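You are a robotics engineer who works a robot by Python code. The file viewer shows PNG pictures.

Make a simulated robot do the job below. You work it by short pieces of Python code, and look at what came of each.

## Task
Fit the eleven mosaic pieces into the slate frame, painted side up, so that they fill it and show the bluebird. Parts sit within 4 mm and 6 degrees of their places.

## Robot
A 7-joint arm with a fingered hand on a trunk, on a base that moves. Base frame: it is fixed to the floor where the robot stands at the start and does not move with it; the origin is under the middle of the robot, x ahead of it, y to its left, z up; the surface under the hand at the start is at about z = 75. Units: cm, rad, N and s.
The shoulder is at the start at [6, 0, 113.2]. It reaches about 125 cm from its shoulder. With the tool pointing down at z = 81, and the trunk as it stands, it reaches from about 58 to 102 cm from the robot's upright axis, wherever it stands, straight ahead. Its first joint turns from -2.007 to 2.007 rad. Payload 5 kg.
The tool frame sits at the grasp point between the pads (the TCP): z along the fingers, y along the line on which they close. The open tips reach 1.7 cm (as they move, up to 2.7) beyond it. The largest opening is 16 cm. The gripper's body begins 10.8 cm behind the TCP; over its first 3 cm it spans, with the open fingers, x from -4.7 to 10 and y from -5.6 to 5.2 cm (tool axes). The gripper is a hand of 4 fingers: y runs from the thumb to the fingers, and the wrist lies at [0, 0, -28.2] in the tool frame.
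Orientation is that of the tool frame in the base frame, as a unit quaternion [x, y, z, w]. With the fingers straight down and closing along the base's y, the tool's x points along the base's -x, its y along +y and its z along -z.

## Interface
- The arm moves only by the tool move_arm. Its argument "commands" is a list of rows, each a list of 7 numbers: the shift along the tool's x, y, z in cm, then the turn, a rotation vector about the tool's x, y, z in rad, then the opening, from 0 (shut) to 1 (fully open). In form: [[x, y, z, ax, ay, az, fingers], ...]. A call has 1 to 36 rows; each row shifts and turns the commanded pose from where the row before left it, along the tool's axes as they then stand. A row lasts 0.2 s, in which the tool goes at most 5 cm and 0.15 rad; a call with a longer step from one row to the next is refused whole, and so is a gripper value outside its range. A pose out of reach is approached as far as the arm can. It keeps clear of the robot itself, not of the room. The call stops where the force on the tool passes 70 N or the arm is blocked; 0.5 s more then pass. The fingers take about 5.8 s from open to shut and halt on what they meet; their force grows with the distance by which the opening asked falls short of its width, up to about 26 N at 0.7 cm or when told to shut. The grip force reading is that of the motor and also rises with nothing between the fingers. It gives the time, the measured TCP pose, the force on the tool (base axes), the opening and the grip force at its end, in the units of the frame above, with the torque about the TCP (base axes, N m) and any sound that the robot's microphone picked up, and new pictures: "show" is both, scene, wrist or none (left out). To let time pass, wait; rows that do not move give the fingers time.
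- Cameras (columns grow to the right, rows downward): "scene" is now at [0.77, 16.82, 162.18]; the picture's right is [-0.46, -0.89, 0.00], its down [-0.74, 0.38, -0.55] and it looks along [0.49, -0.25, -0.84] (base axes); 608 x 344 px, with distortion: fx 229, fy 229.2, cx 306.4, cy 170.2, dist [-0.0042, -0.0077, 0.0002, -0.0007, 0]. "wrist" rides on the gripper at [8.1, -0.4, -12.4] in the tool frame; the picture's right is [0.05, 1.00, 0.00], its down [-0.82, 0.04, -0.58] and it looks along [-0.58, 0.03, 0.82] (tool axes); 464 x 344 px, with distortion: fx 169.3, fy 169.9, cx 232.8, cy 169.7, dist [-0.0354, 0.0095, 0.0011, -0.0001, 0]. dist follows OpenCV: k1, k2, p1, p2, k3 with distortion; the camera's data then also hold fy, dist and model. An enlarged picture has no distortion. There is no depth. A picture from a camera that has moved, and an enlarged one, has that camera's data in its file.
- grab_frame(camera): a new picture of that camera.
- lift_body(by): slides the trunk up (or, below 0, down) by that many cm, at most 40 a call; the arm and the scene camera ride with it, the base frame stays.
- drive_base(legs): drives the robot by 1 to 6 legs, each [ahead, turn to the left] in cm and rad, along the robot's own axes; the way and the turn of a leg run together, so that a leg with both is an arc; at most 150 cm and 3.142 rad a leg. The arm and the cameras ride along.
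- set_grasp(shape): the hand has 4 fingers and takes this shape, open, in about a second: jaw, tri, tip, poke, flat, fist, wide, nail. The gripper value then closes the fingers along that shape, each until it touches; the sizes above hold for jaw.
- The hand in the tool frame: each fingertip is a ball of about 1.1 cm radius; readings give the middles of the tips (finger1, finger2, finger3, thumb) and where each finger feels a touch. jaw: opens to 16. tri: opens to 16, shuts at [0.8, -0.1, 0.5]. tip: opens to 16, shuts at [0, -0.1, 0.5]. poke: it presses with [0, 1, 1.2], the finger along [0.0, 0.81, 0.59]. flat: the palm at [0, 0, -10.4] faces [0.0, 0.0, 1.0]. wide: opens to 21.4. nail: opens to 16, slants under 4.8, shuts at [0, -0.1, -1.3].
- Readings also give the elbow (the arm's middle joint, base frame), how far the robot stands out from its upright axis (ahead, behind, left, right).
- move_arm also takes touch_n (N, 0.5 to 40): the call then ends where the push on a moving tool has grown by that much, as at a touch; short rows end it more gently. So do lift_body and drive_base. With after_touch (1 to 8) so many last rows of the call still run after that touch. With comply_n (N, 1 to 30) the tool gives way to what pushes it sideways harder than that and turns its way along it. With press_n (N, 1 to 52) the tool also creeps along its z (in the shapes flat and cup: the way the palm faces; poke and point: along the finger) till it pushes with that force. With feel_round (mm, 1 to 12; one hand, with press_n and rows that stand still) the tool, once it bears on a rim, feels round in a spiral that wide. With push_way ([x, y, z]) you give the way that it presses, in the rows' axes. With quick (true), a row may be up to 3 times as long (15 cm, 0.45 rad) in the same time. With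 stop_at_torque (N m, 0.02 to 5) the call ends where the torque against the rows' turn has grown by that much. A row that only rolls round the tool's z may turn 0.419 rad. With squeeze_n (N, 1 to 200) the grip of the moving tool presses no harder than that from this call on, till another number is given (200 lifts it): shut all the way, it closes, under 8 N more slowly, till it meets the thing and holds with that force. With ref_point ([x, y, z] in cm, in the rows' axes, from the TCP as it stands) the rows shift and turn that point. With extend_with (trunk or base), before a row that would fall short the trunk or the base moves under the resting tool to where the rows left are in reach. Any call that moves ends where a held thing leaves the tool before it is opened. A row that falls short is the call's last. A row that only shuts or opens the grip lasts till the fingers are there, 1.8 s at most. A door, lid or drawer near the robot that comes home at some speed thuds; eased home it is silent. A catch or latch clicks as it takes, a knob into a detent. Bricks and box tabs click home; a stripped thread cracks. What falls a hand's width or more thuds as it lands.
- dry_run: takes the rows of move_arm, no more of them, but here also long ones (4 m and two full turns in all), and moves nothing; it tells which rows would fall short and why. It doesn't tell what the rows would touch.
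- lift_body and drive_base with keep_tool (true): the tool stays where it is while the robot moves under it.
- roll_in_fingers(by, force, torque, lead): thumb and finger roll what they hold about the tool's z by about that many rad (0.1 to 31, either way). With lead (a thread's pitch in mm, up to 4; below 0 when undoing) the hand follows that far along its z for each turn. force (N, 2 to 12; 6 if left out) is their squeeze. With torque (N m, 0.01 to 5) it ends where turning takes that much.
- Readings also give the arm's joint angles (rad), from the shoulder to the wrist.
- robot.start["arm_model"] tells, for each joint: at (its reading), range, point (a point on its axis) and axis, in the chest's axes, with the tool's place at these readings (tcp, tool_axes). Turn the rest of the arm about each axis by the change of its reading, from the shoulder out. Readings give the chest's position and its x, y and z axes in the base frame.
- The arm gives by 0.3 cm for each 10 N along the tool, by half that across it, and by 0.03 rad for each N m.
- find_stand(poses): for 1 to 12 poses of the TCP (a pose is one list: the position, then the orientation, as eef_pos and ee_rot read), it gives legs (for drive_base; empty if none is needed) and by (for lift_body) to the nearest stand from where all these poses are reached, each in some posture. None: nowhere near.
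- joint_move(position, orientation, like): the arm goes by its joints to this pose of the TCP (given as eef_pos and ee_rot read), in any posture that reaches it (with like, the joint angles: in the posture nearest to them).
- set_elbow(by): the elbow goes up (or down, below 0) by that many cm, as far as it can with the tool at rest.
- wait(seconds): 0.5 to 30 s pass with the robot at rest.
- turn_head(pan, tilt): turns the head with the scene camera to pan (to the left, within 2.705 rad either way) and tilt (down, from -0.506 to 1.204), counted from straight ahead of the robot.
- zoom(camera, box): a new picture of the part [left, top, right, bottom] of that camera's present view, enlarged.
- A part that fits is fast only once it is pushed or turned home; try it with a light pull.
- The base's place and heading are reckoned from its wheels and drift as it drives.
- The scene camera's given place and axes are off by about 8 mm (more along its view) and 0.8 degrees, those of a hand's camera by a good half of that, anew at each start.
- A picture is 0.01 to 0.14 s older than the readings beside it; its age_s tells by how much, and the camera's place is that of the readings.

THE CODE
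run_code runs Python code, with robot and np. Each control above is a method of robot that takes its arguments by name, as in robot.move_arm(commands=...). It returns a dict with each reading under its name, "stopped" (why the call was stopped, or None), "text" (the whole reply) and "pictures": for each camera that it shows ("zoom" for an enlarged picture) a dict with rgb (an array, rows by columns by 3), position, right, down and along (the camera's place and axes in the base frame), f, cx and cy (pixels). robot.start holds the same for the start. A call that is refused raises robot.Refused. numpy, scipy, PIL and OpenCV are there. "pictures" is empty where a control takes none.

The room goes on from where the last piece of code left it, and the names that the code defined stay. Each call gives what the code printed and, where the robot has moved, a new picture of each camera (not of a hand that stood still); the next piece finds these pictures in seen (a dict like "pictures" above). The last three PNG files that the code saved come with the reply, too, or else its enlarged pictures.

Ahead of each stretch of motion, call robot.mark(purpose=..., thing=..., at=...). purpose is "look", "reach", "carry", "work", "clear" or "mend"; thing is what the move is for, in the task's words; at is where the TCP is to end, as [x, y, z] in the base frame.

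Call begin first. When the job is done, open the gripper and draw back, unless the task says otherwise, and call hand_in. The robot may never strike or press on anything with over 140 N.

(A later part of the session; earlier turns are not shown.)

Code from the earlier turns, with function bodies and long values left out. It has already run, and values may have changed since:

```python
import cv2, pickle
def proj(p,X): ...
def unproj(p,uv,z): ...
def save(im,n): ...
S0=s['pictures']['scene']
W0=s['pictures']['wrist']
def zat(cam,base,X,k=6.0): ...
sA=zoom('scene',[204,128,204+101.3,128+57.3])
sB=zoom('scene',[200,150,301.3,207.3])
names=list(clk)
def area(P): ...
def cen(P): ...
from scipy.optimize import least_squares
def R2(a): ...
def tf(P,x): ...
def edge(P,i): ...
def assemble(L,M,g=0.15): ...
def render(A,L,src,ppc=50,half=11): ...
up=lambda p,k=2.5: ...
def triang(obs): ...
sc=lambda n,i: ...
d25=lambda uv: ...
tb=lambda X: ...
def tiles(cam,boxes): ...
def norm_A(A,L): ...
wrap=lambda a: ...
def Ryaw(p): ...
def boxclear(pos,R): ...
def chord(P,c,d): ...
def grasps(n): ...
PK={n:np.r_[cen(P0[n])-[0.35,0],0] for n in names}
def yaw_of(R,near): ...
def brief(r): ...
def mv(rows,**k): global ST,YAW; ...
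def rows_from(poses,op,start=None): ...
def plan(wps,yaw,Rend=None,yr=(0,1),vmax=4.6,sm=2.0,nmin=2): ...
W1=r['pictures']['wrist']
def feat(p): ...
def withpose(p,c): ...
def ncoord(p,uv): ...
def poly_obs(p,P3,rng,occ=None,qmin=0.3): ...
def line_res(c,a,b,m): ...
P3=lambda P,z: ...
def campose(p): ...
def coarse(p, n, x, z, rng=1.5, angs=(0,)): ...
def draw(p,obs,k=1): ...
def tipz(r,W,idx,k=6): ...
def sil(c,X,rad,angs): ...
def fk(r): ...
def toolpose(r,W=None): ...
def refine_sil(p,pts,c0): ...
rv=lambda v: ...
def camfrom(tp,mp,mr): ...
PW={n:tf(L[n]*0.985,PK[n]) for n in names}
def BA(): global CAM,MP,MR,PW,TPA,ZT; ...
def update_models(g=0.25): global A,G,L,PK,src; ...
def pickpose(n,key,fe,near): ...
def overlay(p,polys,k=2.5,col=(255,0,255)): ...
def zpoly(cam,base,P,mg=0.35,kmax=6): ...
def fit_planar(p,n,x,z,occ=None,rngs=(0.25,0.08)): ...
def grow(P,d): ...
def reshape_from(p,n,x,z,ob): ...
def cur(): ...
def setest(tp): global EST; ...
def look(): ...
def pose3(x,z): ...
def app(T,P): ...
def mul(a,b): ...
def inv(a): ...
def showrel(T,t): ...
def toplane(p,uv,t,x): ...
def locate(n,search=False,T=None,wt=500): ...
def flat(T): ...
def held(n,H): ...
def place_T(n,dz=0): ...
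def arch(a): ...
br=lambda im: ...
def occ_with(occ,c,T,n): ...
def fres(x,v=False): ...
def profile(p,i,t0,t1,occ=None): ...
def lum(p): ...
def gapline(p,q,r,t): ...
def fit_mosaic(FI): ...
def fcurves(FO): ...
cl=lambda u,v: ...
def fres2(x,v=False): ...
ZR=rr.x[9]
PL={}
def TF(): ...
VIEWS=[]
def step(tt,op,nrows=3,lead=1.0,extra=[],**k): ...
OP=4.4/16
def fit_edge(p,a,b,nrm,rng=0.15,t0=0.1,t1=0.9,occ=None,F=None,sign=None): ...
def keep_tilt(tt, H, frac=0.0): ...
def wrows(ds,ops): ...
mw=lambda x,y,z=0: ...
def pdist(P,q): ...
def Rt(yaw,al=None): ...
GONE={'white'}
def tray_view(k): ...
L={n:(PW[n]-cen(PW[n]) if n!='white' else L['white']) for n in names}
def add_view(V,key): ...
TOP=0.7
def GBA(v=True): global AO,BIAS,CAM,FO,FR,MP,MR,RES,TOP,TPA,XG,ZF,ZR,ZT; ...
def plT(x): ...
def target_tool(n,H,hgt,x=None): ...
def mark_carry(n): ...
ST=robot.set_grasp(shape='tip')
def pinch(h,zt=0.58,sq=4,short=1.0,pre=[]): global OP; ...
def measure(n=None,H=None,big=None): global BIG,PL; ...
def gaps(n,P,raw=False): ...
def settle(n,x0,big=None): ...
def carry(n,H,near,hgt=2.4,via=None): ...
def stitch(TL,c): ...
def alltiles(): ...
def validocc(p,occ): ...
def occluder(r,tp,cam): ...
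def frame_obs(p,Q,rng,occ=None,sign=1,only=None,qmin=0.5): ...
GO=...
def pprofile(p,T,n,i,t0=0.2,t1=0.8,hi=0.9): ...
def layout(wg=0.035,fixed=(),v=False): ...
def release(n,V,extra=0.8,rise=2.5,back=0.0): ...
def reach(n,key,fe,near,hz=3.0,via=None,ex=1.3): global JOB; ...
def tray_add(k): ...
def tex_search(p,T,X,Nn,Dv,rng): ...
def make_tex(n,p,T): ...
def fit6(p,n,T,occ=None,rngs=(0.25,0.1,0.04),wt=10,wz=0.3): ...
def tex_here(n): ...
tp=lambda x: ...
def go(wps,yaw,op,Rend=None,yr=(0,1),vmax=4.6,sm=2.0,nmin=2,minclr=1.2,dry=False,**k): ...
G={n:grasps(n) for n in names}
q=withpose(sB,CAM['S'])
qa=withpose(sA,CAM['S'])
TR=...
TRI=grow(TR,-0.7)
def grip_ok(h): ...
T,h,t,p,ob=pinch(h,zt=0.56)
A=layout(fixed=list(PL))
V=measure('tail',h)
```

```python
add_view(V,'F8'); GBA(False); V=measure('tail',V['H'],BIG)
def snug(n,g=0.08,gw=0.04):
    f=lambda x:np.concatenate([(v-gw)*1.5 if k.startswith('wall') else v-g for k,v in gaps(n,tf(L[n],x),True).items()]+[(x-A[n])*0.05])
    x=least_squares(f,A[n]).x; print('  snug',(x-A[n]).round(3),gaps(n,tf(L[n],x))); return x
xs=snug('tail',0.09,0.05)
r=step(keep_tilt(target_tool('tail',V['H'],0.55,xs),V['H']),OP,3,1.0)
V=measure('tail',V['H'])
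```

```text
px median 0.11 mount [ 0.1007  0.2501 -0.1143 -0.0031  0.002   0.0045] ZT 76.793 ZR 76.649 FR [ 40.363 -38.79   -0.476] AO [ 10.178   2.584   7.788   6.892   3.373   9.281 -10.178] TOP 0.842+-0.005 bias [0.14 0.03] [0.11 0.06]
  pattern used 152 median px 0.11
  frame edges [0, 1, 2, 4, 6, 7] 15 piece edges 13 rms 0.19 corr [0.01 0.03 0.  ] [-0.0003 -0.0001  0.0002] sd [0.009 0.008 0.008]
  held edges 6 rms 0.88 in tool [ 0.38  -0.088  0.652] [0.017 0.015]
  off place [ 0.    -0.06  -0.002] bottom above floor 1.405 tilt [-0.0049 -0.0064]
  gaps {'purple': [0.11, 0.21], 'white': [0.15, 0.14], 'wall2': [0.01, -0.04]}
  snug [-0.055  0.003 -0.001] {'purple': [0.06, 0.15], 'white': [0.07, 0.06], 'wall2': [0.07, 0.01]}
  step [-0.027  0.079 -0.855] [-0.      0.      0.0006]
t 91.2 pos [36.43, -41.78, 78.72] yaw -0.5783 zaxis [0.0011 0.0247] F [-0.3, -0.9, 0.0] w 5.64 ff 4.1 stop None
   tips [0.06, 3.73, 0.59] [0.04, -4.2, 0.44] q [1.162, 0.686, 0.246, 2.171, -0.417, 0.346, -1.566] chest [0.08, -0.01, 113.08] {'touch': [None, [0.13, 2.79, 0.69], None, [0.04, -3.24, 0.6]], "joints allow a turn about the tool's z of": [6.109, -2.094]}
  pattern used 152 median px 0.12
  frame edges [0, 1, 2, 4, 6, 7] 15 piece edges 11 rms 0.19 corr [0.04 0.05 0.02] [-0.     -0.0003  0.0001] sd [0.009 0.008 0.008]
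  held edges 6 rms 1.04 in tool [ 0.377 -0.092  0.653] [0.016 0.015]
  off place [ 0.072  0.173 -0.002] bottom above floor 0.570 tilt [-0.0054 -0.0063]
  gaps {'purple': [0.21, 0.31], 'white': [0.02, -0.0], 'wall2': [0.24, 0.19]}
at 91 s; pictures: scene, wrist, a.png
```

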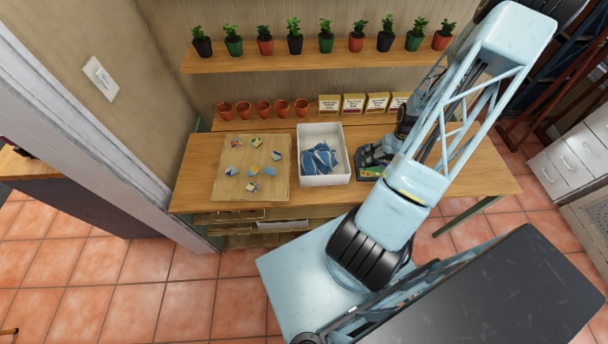

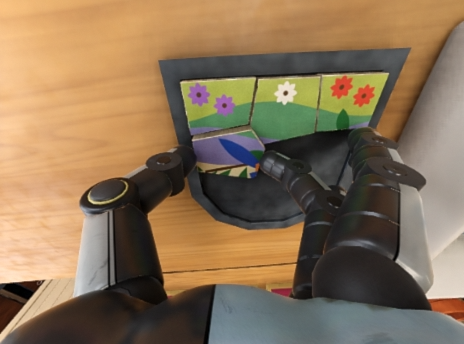

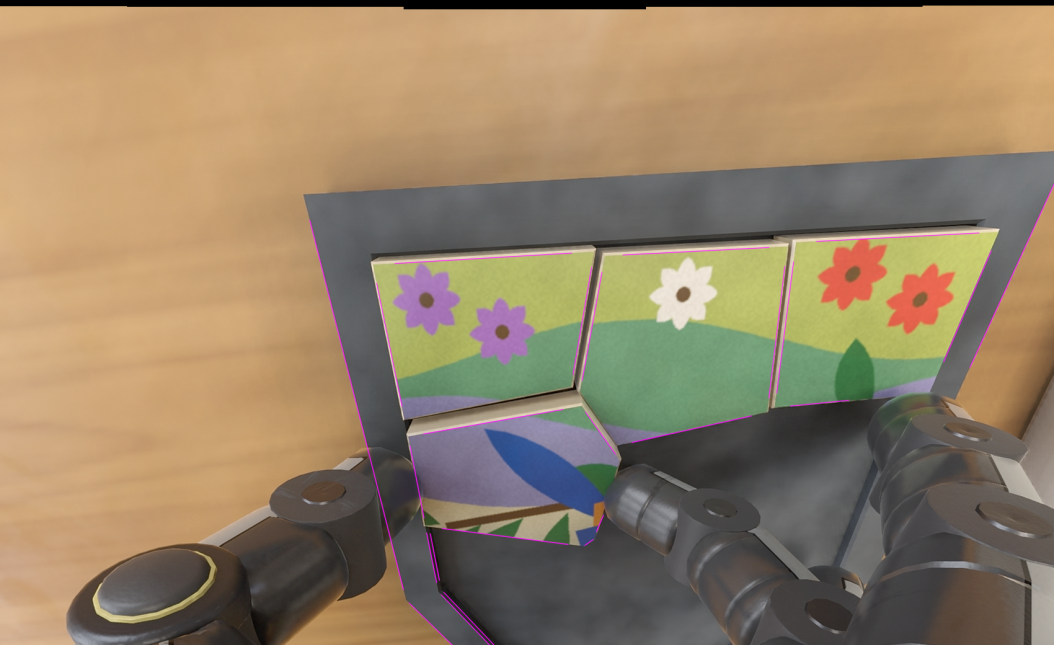

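```python
def close_view(n,V,k=3):
    B,t,c,occ=look(); T=mul(V['tt'],V['H']); pz=zpoly('wrist',withpose(B,campose(V['p'])),app(T,L[n]),0.5); ob=poly_obs(pz,app(T,L[n]),0.06,occluder(ST,V['tt'],campose(V['p'])))
    print([(m['i'],m['d'].round(3).tolist(),round(m['q'],2)) for m in ob]); im=up(pz,k).copy()
    for P in [app(T,L[n])]+[app(plT(PL[j]),L[j]) for j in PL if j!=n]:
        for i in range(len(P)):
            for q in proj(pz,np.linspace(*edge(P,i),9)): cv2.circle(im,tuple((((q+.5)*k-.5)*16).astype(int)),20,(255,0,0),-1,cv2.LINE_AA,4)
    save(im,'b.png'); return pz
print([(m['i'],m['d'].round(3).tolist()) for m in V['obh']]); pz=close_view('tail',V)
```

```text
[(0, [0.006, 0.0]), (1, [0.013, 0.013]), (2, [0.001, -0.054]), (3, [-0.009, 0.001]), (4, [0.004, -0.004]), (5, [0.061, 0.001])]
[(0, [0.017, -0.009], 0.87), (1, [0.012, 0.006], 0.76), (2, [0.006, -0.057], 0.88), (3, [-0.008, 0.002], 0.85), (4, [0.004, -0.005], 0.88), (5, [0.036, 0.009], 0.85)]
at 91 s; pictures: b.png
```

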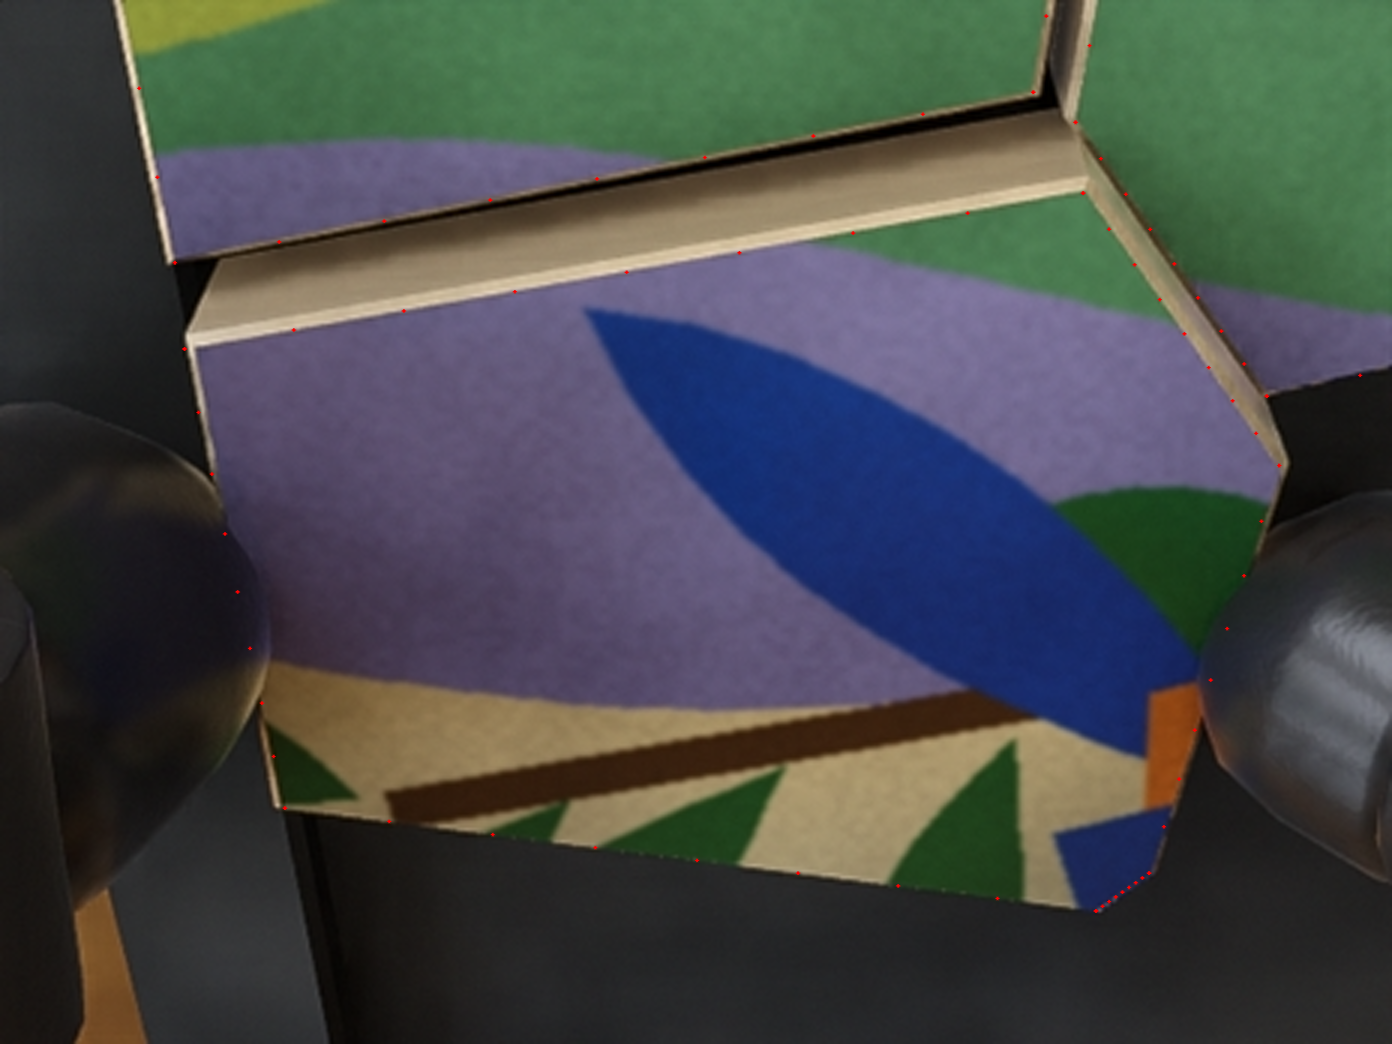

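```python
GO[:]=[o for j,o in enumerate(GO) if not(o[0]=='W6' and o[1]==('tail',0) and o[2]['i']==2) and abs(RES[j]).max()<2]
e_=L['tail'][4]-L['tail'][3]; L['tail'][3]+=0.065*e_/np.linalg.norm(e_)
xs=snug('tail',0.08,0.05)
r=step(keep_tilt(target_tool('tail',V['H'],0.36,xs),V['H']),OP,2,1.0)
V=measure('tail',V['H'])
```

```text
snug [-0.081 -0.016  0.008] {'purple': [0.06, 0.1], 'white': [0.1, 0.06], 'wall2': [0.06, 0.04]}
  step [-0.228 -0.097 -0.21 ] [ 0.     -0.      0.0103]
t 91.7 pos [36.09, -41.91, 78.63] yaw -0.5676 zaxis [0.0015 0.0266] F [0.2, -0.1, -0.7] w 5.64 ff 3.8 stop None
   tips [0.06, 3.73, 0.59] [0.04, -4.2, 0.44] q [1.166, 0.686, 0.244, 2.175, -0.422, 0.342, -1.573] chest [0.07, 0.0, 113.08] {'touch': [None, [0.17, 2.83, 0.71], None, [-0.02, -3.37, 0.7]], "joints allow a turn about the tool's z of": [6.109, -2.094]}
  pattern used 152 median px 0.10
  frame edges [0, 1, 2, 4, 6, 7] 16 piece edges 11 rms 0.18 corr [ 0.12  0.1  -0.  ] [-0.0002  0.0001  0.0008] sd [0.01  0.008 0.008]
  placed white changed by [-0.02   0.031  0.001] edges 4
  held edges 6 rms 0.49 in tool [ 0.391 -0.072  0.628] [0.016 0.018]
  off place [-0.136  0.093  0.006] bottom above floor 0.487 tilt [-0.0054 -0.0037]
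  gaps {'purple': [0.01, 0.07], 'white': [0.02, -0.02], 'wall2': [0.17, 0.16]}
at 92 s; pictures: scene, wrist, a.png
```

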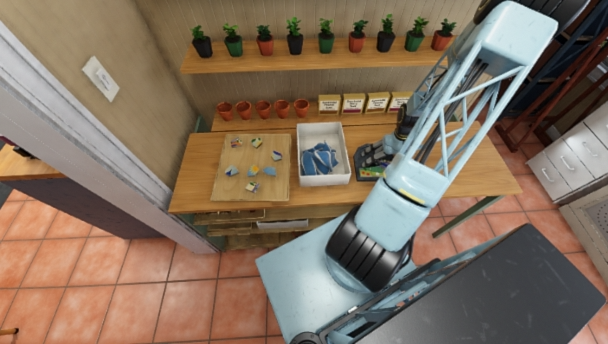

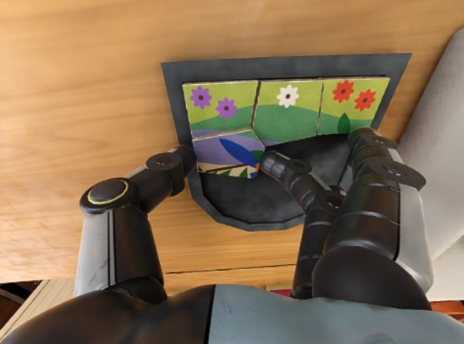

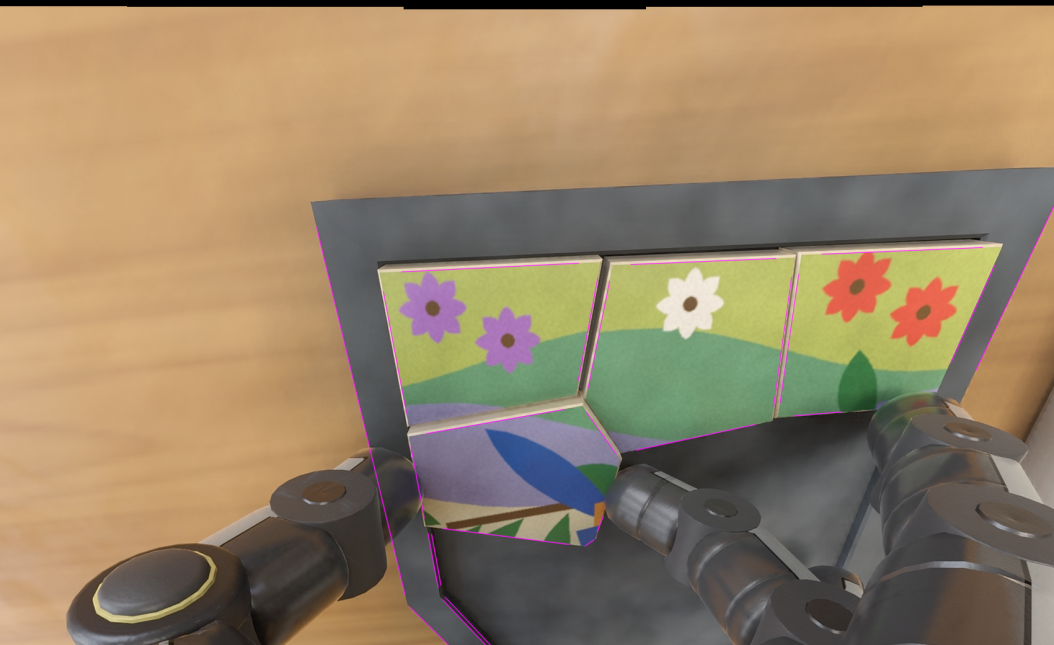

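```python
r=step(keep_tilt(target_tool('tail',V['H'],0.42,xs+[-0.02,-0.01,0]),V['H']),OP,2,1.0)
V=measure('tail',V['H'])
```

```text
step [-0.028 -0.122 -0.067] [-0.     0.     0.002]
t 92.2 pos [36.16, -41.8, 78.44] yaw -0.5593 zaxis [0.0022 0.0222] F [0.8, -0.8, -0.2] w 5.65 ff 4.0 stop None
   tips [0.06, 3.73, 0.59] [0.04, -4.2, 0.44] q [1.166, 0.689, 0.244, 2.173, -0.428, 0.342, -1.58] chest [0.09, -0.01, 113.07] {'touch': [None, [0.11, 2.79, 0.78], None, [0.31, -3.36, 0.7]], "joints allow a turn about the tool's z of": [6.109, -2.094]}
  pattern used 152 median px 0.08
  frame edges [0, 1, 2, 4, 6, 7] 15 piece edges 11 rms 0.18 corr [ 0.04  0.   -0.01] [ 0.0006  0.0008 -0.0002] sd [0.009 0.007 0.008]
  held edges 6 rms 0.30 in tool [ 0.392 -0.064  0.626] [0.016 0.019]
  off place [-0.127 -0.018  0.016] bottom above floor 0.347 tilt [-0.0041 -0.0008]
  gaps {'purple': [0.03, 0.04], 'white': [0.13, 0.08], 'wall2': [0.07, 0.03]}
at 92 s; pictures: scene, wrist, a.png
```

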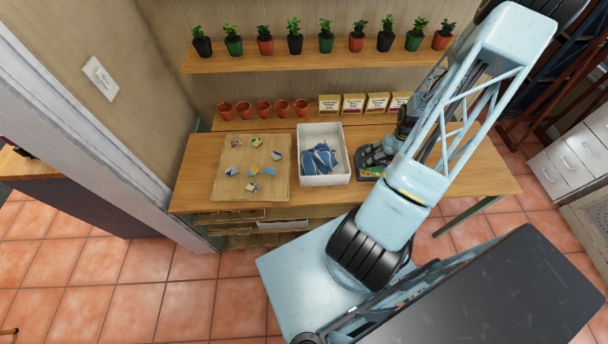

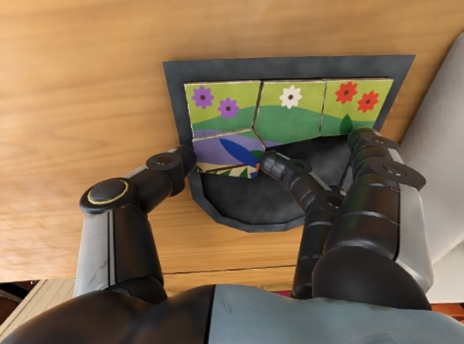

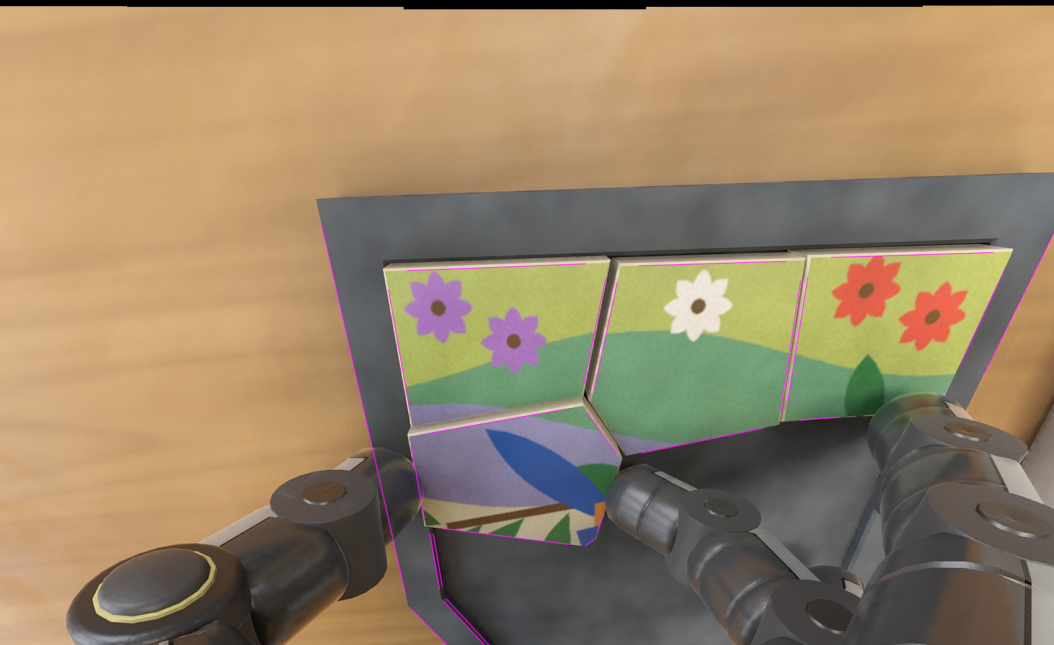

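```python
def recheck(V):
    # free re-fit of every placed piece that the view shows
    c=campose(V['p']); oc=validocc(V['p'],occluder(ST,V['tt'],c)); V['po']=[]
    for n in PL:
        x0=flat(plT(PL[n]))
        xw,ob,e=fit_planar(V['p'],n,x0,ZR+TOP,oc,(0.1,0.04)); ob=[m for m in ob]
        if len(ob)>=3 and np.median(abs(e))<0.6:
            x=flat(mul(inv(TF()),pose3(xw,0))); x[2]=A[n][2]+wrap(x[2]-A[n][2])
            if np.abs((x-PL[n])*[1,1,3]).max()>0.03: print('   refit',n,(x-PL[n]).round(3),len(ob),e.round(1))
            if len(ob)>=4: PL[n]=x
            V['po']+=[(n,m) for m in ob]
    V['PL']=dict(PL)
def after(V,key):
    global A,G
    recheck(V); add_view(V,key); GBA(False); A=layout(); print({n:(PL[n]-A[n]).round(3).tolist() for n in PL})
    if len(PL)<11: A=layout(fixed=list(PL)); G={n:grasps(n) for n in names if n not in PL}
V=release('tail',V,extra=0.6); after(V,'F9')
```

```text
t 94.6 pos [36.09, -42.0, 80.99] yaw -0.5593 zaxis [0.0053 0.0255] F [-0.2, -0.6, 0.6] w 6.64 ff 0.1 stop None
   tips [-0.07, 4.27, 0.58] [-0.06, -4.5, 0.36] q [1.196, 0.642, 0.279, 2.178, -0.408, 0.387, -1.597] chest [0.07, -0.01, 113.08] {"joints allow a turn about the tool's z of": [6.109, -2.094]}
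  pattern used 155 median px 0.13
  frame edges [0, 1, 2, 4, 6, 7] 18 piece edges 11 rms 0.18 corr [0.08 0.08 0.02] [-0.0001  0.001  -0.0001] sd [0.01  0.009 0.009]
  held edges 6 rms 0.22 in tool [ 0.345 -0.091  3.61 ] [0.009 0.026]
  off place [-0.091  0.016  0.016] bottom above floor -0.069 tilt [0.0024 0.0043]
  gaps {'purple': [0.07, 0.07], 'white': [0.12, 0.07], 'wall2': [0.1, 0.05]}
  SEATED tail off [-0.121  0.01   0.018] res [0.4 0.1 0.9 0.2 0.5 1.5 0.3 0.4 0.3 0.3 0.4 0.5]
px median 0.12 mount [ 0.0988  0.2611 -0.1138 -0.0032  0.0023  0.0041] ZT 76.807 ZR 76.642 FR [ 40.357 -38.802  -0.476] AO [ 10.181   2.585   7.79    6.894   3.373   9.284 -10.181] TOP 0.840+-0.005 bias [ 0.08 -0.02] [0.11 0.06]
seam 0.152 res sd 0.018 
{'white': [0.064, 0.078, -0.001], 'red': [0.028, -0.04, -0.004], 'purple': [-0.021, 0.041, 0.003], 'tail': [-0.119, 0.047, 0.008]}
seam 0.149 res sd 0.028
at 95 s; pictures: scene, wrist, a.png
```

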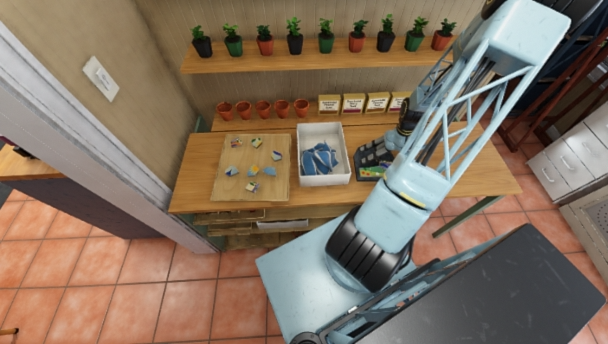

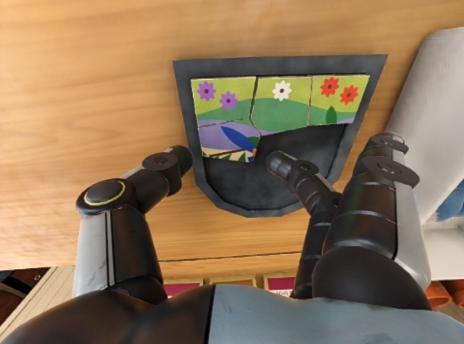

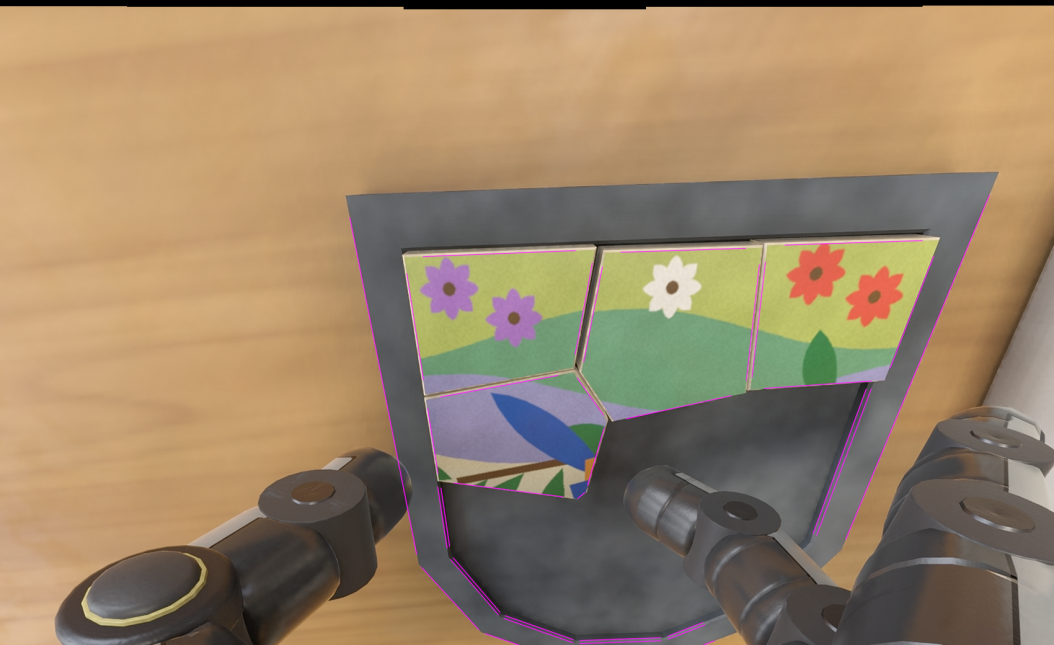

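```python
def tomos(X): return app(inv(TF()),np.atleast_2d(X))
vs=[v for v in VIEWS if v['n']=='red']; print(len(vs))
big2px=lambda u,v:np.array([u/0.62+350,v/0.62+40])
for v,pts in ((vs[2],[(300,177),(1000,174)]),(vs[4],[(300,181),(1000,177)])):
    for z_ in (84,84.5,85): print(z_,tomos(unproj(v['p'],[big2px(*q) for q in pts],z_)).round(2).tolist())
q=withpose(S0,CAM['S']); w0=withpose(W0,CAM['W0']); print(triang([(q,d25((853,305))),(w0,d25((296,293)))]))
v=vs[4]; save(br(v['p']['rgb'][650:1350,300:1300]),'a.png'); vv=v
for x_ in (1.3,1.5): print(toplane(v['p'],[big2px(185,575),big2px(355,492)],v['tt'],x_).round(2))
print(toplane(v['p'],[big2px(102,605)],v['tt'],1.3).round(2))
```

```text
6
84 [[-10.08, 13.23, 7.36], [0.69, 13.91, 7.36]]
84.5 [[-9.9, 13.25, 7.86], [0.29, 13.89, 7.86]]
85 [[-9.72, 13.26, 8.36], [-0.11, 13.87, 8.36]]
84 [[-9.45, 13.27, 7.36], [-1.23, 13.79, 7.36]]
84.5 [[-9.27, 13.29, 7.86], [-1.63, 13.77, 7.86]]
85 [[-9.09, 13.3, 8.36], [-2.03, 13.76, 8.36]]
(array([ 63.16227876, -33.48416295,  83.53272793]), [array([-0.2,  0.2]), array([-1. ,  0.2])])
[[ 1.3  -6.64 -5.09]
 [ 1.3  -4.24 -1.73]]
[[ 1.5  -6.46 -5.3 ]
 [ 1.5  -4.12 -2.04]]
[[ 1.3  -7.64 -5.98]]
at 95 s; pictures: a.png
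```

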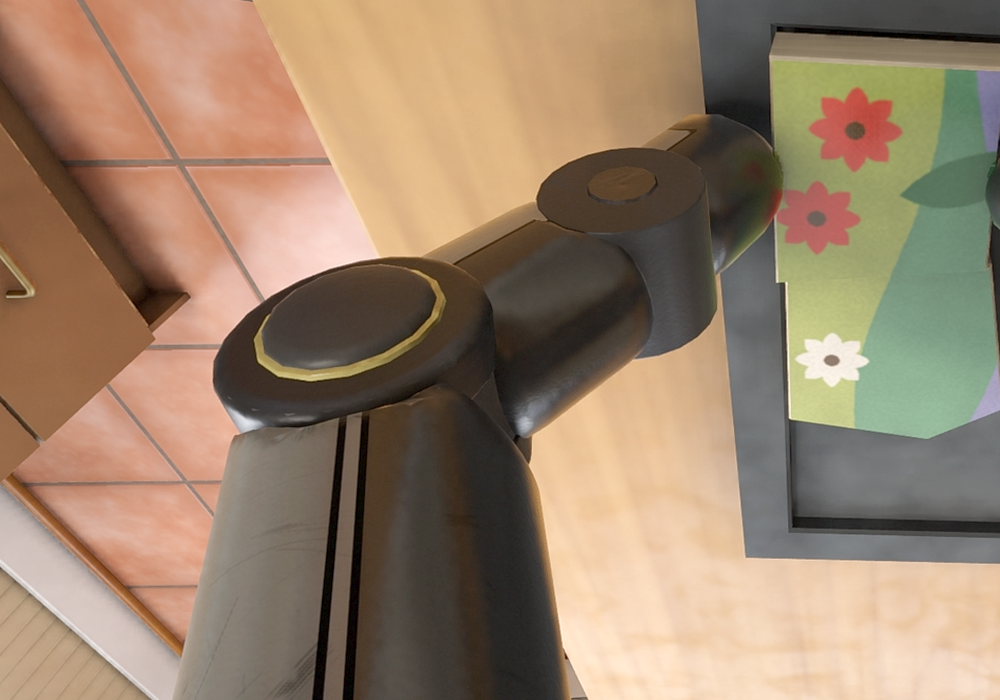

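```python
r=reach('branch',(1,3),3,-0.93,ex=1.2,via=[[47,-15,90],[53.3,15.5,90]])
T,h,t,p,ob=tray_add('W7'); tex_here('branch')
def dots(p,Ps,k=3,name='b.png'):
    im=up(p,k).copy()
    for P in Ps:
        for i in range(len(P)):
            for q in proj(p,np.linspace(*edge(P,i),9)): cv2.circle(im,tuple((((q+.5)*k-.5)*16).astype(int)),20,(255,0,0),-1,cv2.LINE_AA,4)
    save(im,name)
dots(p,[app(T,L['branch'])],2.4,'a.png')
```

```text
rows 19 box clearance 3.0
t 99.0 pos [53.26, 16.22, 79.79] yaw -0.9049 zaxis [0.0133 0.0091] F [0.0, 0.6, -0.2] w 5.82 ff 0.0 stop None
   tips [-0.01, 4.02, 0.64] [0.03, -4.22, 0.48] q [-0.194, 0.634, 0.154, 2.239, -0.332, 0.274, -0.028] chest [0.07, 0.03, 113.08] {"joints allow a turn about the tool's z of": [4.538, -3.84]}
  match 0.96 [-0.05  0.05 -0.  ]
  tool [53.26 16.2  79.72] piece [53.17 16.19 76.84] res [ 0.1  0.2  0.2 -0.6 -0.   0.3 -0.1 -0.1]
  in tool: pos [ 0.054 -0.131  2.886] normal [-0.002  0.015] yaw 0.9082
px median 0.12 mount [ 0.1006  0.2623 -0.1127 -0.0031  0.0024  0.004 ] ZT 76.814 ZR 76.641 FR [ 40.357 -38.802  -0.477] AO [ 10.182   2.585   7.79    6.894   3.373   9.284 -10.182] TOP 0.840+-0.004 bias [ 0.09 -0.01] [0.11 0.06]
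  res {'sky': 0.21, 'sun': 0.18, 'head': 0.26, 'branch': 0.24}
  match 0.96 [-0.05  0.05  0.  ]
  tool [53.26 16.2  79.72] piece [53.17 16.18 76.81] res [ 0.2  0.1  0.1 -0.6  0.   0.2 -0.3 -0. ]
  in tool: pos [ 0.043 -0.136  2.914] normal [-0.002  0.015] yaw 0.9068
  pattern points 103
at 99 s; pictures: scene, wrist, a.png
```

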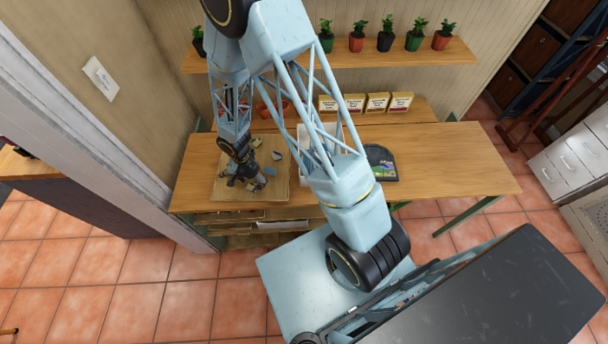

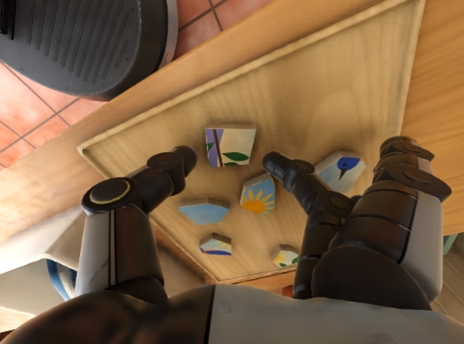

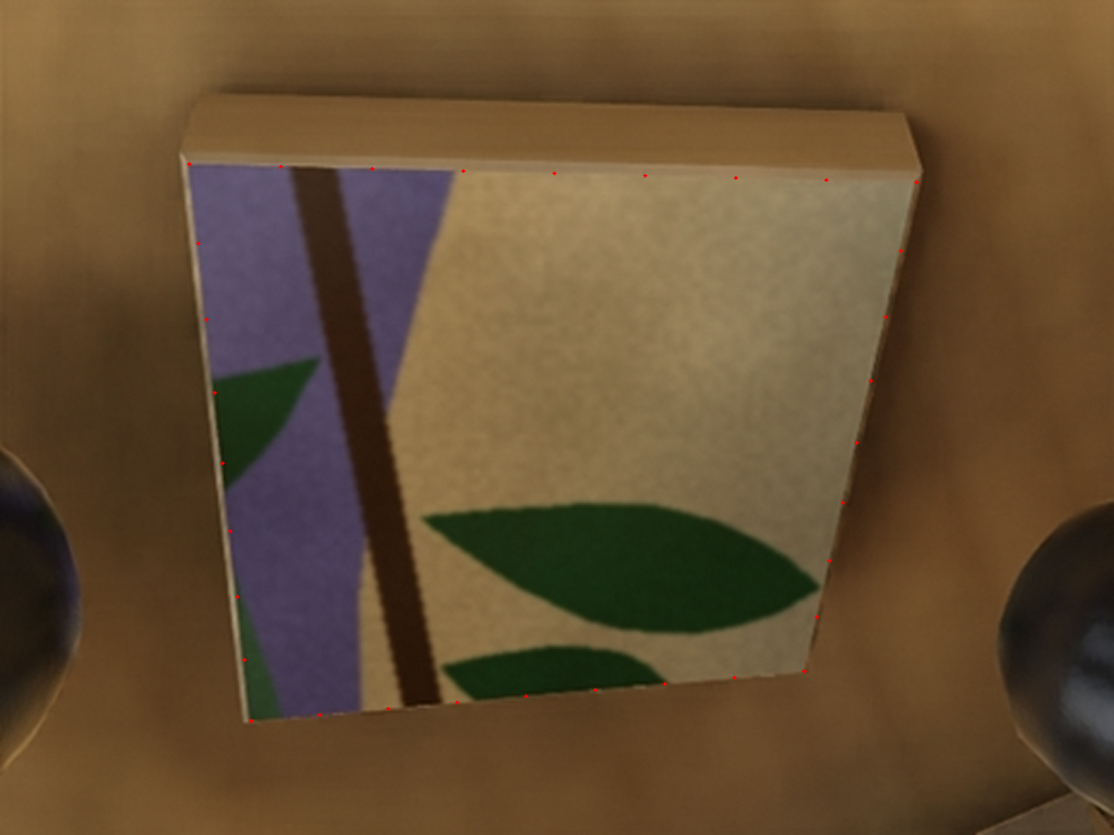

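```python
T,h,t,p,ob=pinch(h,zt=0.64); grip_ok(h)
xs=snug('branch',0.10,0.06); A['branch']=xs
mark_carry('branch'); r=carry('branch',h,-2.08,2.5,via=[[53,15,90.5],[48,-12,90.5]])
V=measure('branch',h)
```

```text
d [-0.06 -0.05  2.28] turn [0.    0.    0.001]
t 101.5 pos [53.26, 15.92, 77.48] yaw -0.9049 zaxis [0.0098 0.0064] F [-1.5, -0.6, 4.3] w 4.51 ff 3.5 stop None
   tips [0.01, 3.0, 0.65] [-0.02, -3.49, 0.36] q [-0.215, 0.679, 0.126, 2.232, -0.344, 0.236, -0.019] chest [0.06, 0.03, 113.08] {'mean force': [-0.95, -0.5, 3.58], 'touch': [None, [0.08, 2.12, 0.68], [-3.12, 10.78, 0.66], [0.16, -3.43, 1.35]], "joints allow a turn about the tool's z of": [4.538, -3.84]}
  match 0.95 [-0.2   0.05  0.  ]
  pattern used 103 median px 0.09
  tool [53.29 15.93 77.45] piece [52.99 16.02 76.82] res [-0.2 -0.4  0.1 -0.7  0.2  0.2 -0.1  2.9]
  in tool: pos [ 0.247 -0.185  0.618] normal [-0.007  0.012] yaw 0.9054
[[2.98, 10.57, -0.1], [0.01, 3.0, 0.65], [-2.95, 10.8, -0.25], [-0.02, -3.49, 0.36]]
  snug [-0.034 -0.02  -0.003] {'red': [0.11, 0.09], 'wall4': [0.05, 0.07]}
[ 41.2  -33.14  80.6 ] -2.071542912121175
rows 17 box clearance 3.6
t 105.3 pos [41.09, -33.28, 80.13] yaw -2.0738 zaxis [ 0.0072 -0.0004] F [0.0, 0.1, 0.1] w 4.45 ff 4.4 stop None
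   tips [0.08, 3.08, 0.64] [-0.02, -3.49, 0.36] q [0.747, 0.607, -0.014, 2.274, 0.049, 0.251, -0.302] chest [0.07, 0.0, 113.16] {'touch': [None, [0.01, 2.2, 0.73], None, [0.15, -2.38, 0.63]], "joints allow a turn about the tool's z of": [4.363, -3.84]}
  pattern used 101 median px 0.30
  frame edges [1, 2, 3, 4, 6, 7] 19 piece edges 15 rms 0.26 corr [ 0.04  0.05 -0.01] [ 0.0004 -0.0004 -0.0006] sd [0.008 0.006 0.009]
  held edges 4 rms 0.60 in tool [ 0.243 -0.142  0.641] [0.011 0.017]
  off place [ 0.035 -0.045 -0.002] bottom above floor 1.995 tilt [0.0083 0.0082]
  gaps {'red': [0.12, 0.1], 'wall4': [0.11, 0.13]}
at 105 s; pictures: scene, wrist, a.png
```

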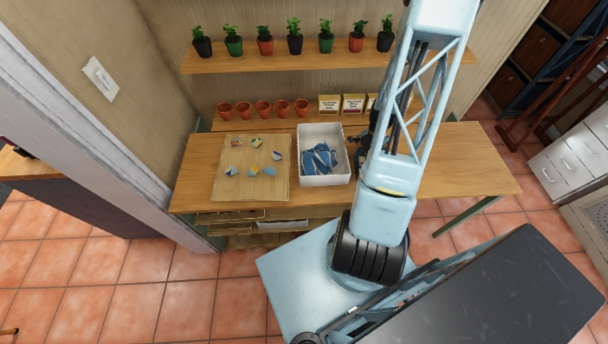

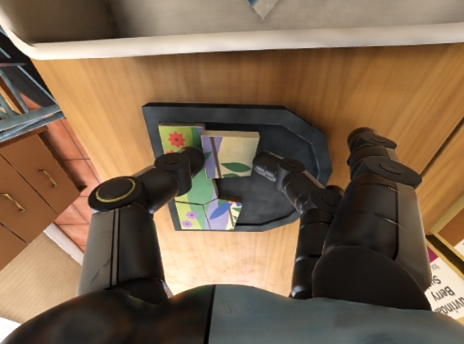

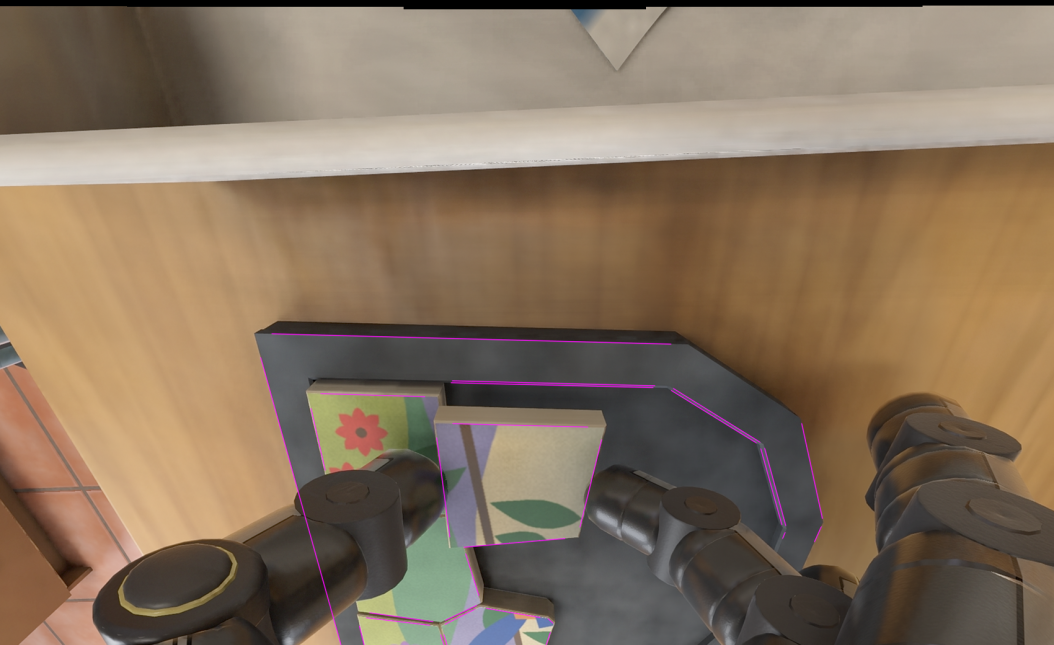

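```python
r=step(keep_tilt(target_tool('branch',V['H'],1.33,xs+[0.0,0,0]),V['H']),OP,2,1.5)
V=measure('branch',V['H'])
```

```text
step [ 0.     0.06  -0.665] [0.     0.     0.0022]
t 106.0 pos [41.05, -33.08, 79.44] yaw -2.0738 zaxis [ 0.0082 -0.0021] F [0.0, -0.1, -0.6] w 4.45 ff 3.6 stop None
   tips [0.08, 3.08, 0.64] [-0.02, -3.49, 0.36] q [0.745, 0.623, -0.012, 2.272, 0.049, 0.237, -0.302] chest [0.08, 0.01, 113.15] {'touch': [None, [0.14, 2.24, 0.7], None, [0.08, -2.42, 0.5]], "joints allow a turn about the tool's z of": [4.363, -3.84]}
  pattern used 103 median px 0.29
  frame edges [1, 2, 3, 4, 6] 17 piece edges 15 rms 0.27 corr [ 0.   -0.01 -0.04] [-0.0001 -0.0005 -0.0008] sd [0.007 0.005 0.008]
  held edges 4 rms 0.56 in tool [ 0.244 -0.142  0.641] [0.011 0.016]
  off place [ 0.018  0.06  -0.002] bottom above floor 1.314 tilt [0.0071 0.0087]
  gaps {'red': [0.11, 0.08], 'wall4': [0.0, 0.02]}
at 106 s; pictures: scene, wrist, a.png
```

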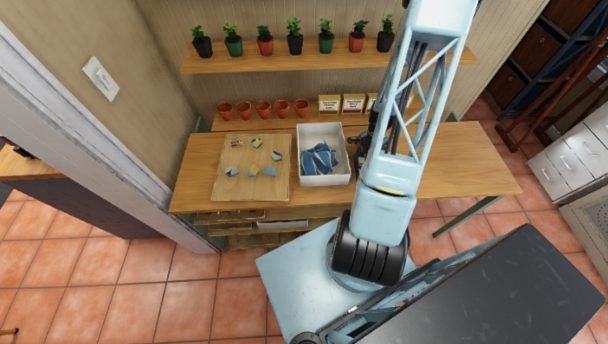

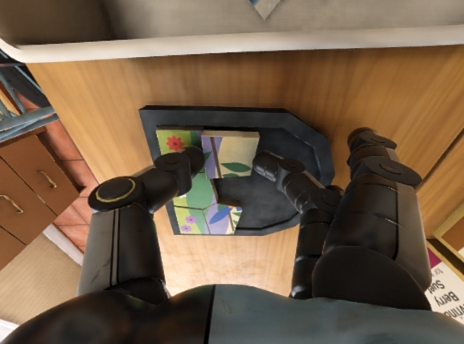

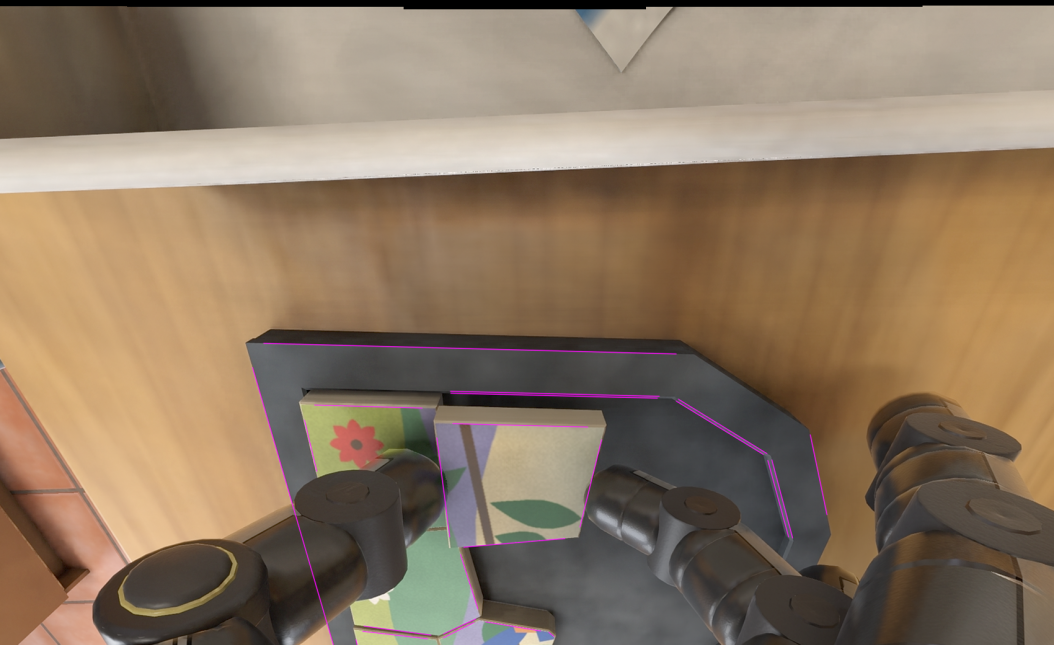

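```python
r=step(keep_tilt(target_tool('branch',V['H'],1.27,xs+[0.01,0,0]),V['H']),OP,1,1.0)
V=measure('branch',V['H'])
```

```text
step [-0.025 -0.045 -0.044] [-0.      0.      0.0016]
t 106.3 pos [41.05, -33.09, 79.46] yaw -2.0738 zaxis [ 0.0082 -0.0021] F [-0.1, 0.3, -0.4] w 4.45 ff 3.8 stop None
   tips [0.08, 3.08, 0.64] [-0.02, -3.49, 0.36] q [0.745, 0.621, -0.012, 2.274, 0.049, 0.237, -0.302] chest [0.08, 0.01, 113.16] {'touch': [None, [0.08, 2.1, 0.7], None, [0.07, -2.4, 0.66]], "joints allow a turn about the tool's z of": [4.363, -3.84]}
  pattern used 102 median px 0.33
  frame edges [1, 2, 3, 4, 6] 17 piece edges 15 rms 0.27 corr [ 0.03 -0.04 -0.07] [-0.0004 -0.0007 -0.0008] sd [0.007 0.005 0.008]
  held edges 4 rms 0.55 in tool [ 0.243 -0.141  0.642] [0.011 0.017]
  off place [ 0.027  0.053 -0.001] bottom above floor 1.328 tilt [0.0071 0.0091]
  gaps {'red': [0.11, 0.09], 'wall4': [0.01, 0.03]}
at 106 s; pictures: scene, wrist, a.png
```

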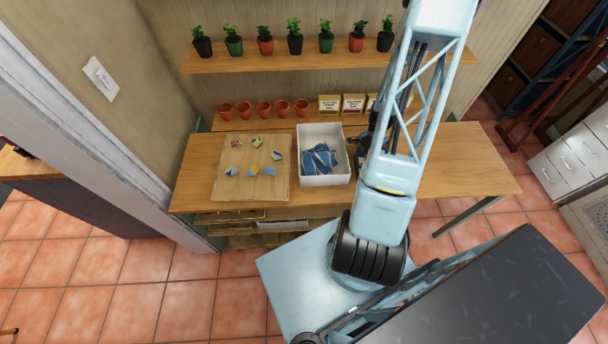

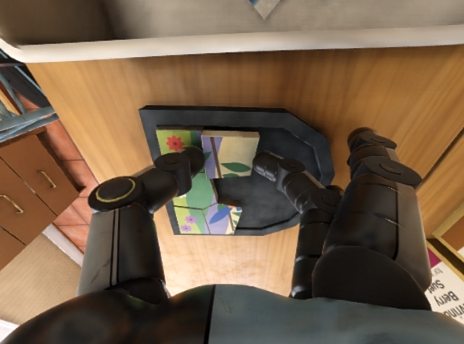

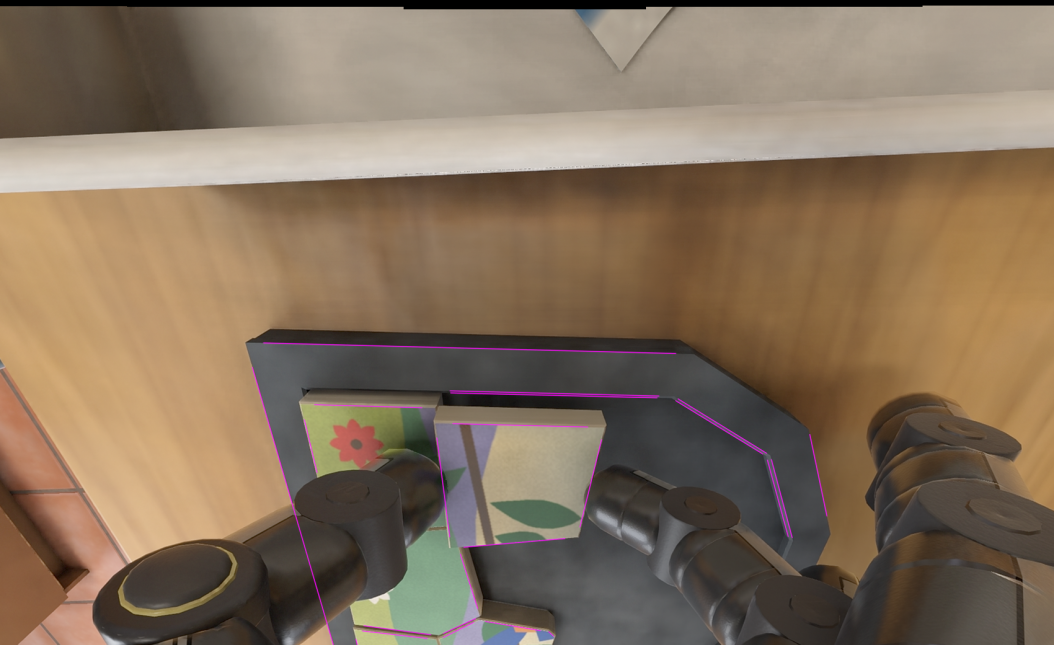

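```python
V=release('branch',V,extra=0.7,rise=2.0)
if 'branch' in PL: after(V,'F10')
```

```text
t 108.5 pos [41.12, -32.98, 81.49] yaw -2.0738 zaxis [ 0.012  -0.0045] F [0.6, 0.4, -0.3] w 5.35 ff 0.1 stop None
   tips [0.01, 3.6, 0.58] [0.08, -3.89, 0.37] q [0.744, 0.578, -0.016, 2.281, 0.049, 0.272, -0.3] chest [0.07, 0.03, 113.16] {"joints allow a turn about the tool's z of": [4.363, -3.84]}
  pattern used 103 median px 0.16
  frame edges [1, 2, 3, 4, 6, 7] 16 piece edges 16 rms 0.27 corr [ 0.   -0.01  0.01] [ 0.0007 -0.0004 -0.    ] sd [0.008 0.007 0.009]
  held edges 4 rms 0.55 in tool [ 0.111 -0.099  4.072] [-0.001  0.02 ]
  off place [-0.016 -0.012 -0.   ] bottom above floor -0.065 tilt [ 0.0078 -0.0033]
  gaps {'red': [0.07, 0.04], 'wall4': [0.06, 0.07]}
  SEATED branch off [-0.021  0.009  0.002] res [ 1.8 -0.6  0.2  0.6 -0.   0.3  0.2  0.8]
px median 0.12 mount [ 0.0985  0.2629 -0.1121 -0.0032  0.0024  0.0041] ZT 76.812 ZR 76.640 FR [ 40.356 -38.802  -0.477] AO [ 10.181   2.584   7.789   6.893   3.372   9.283 -10.181] TOP 0.838+-0.004 bias [ 0.07 -0.05] [0.1  0.06]
seam 0.153 res sd 0.017 
{'white': [0.064, 0.079, -0.001], 'red': [0.029, -0.041, -0.004], 'purple': [-0.02, 0.041, 0.003], 'tail': [-0.123, 0.049, 0.008], 'branch': [-0.036, -0.016, -0.003]}
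seam 0.156 res sd 0.028
at 109 s; pictures: scene, wrist, a.png
```

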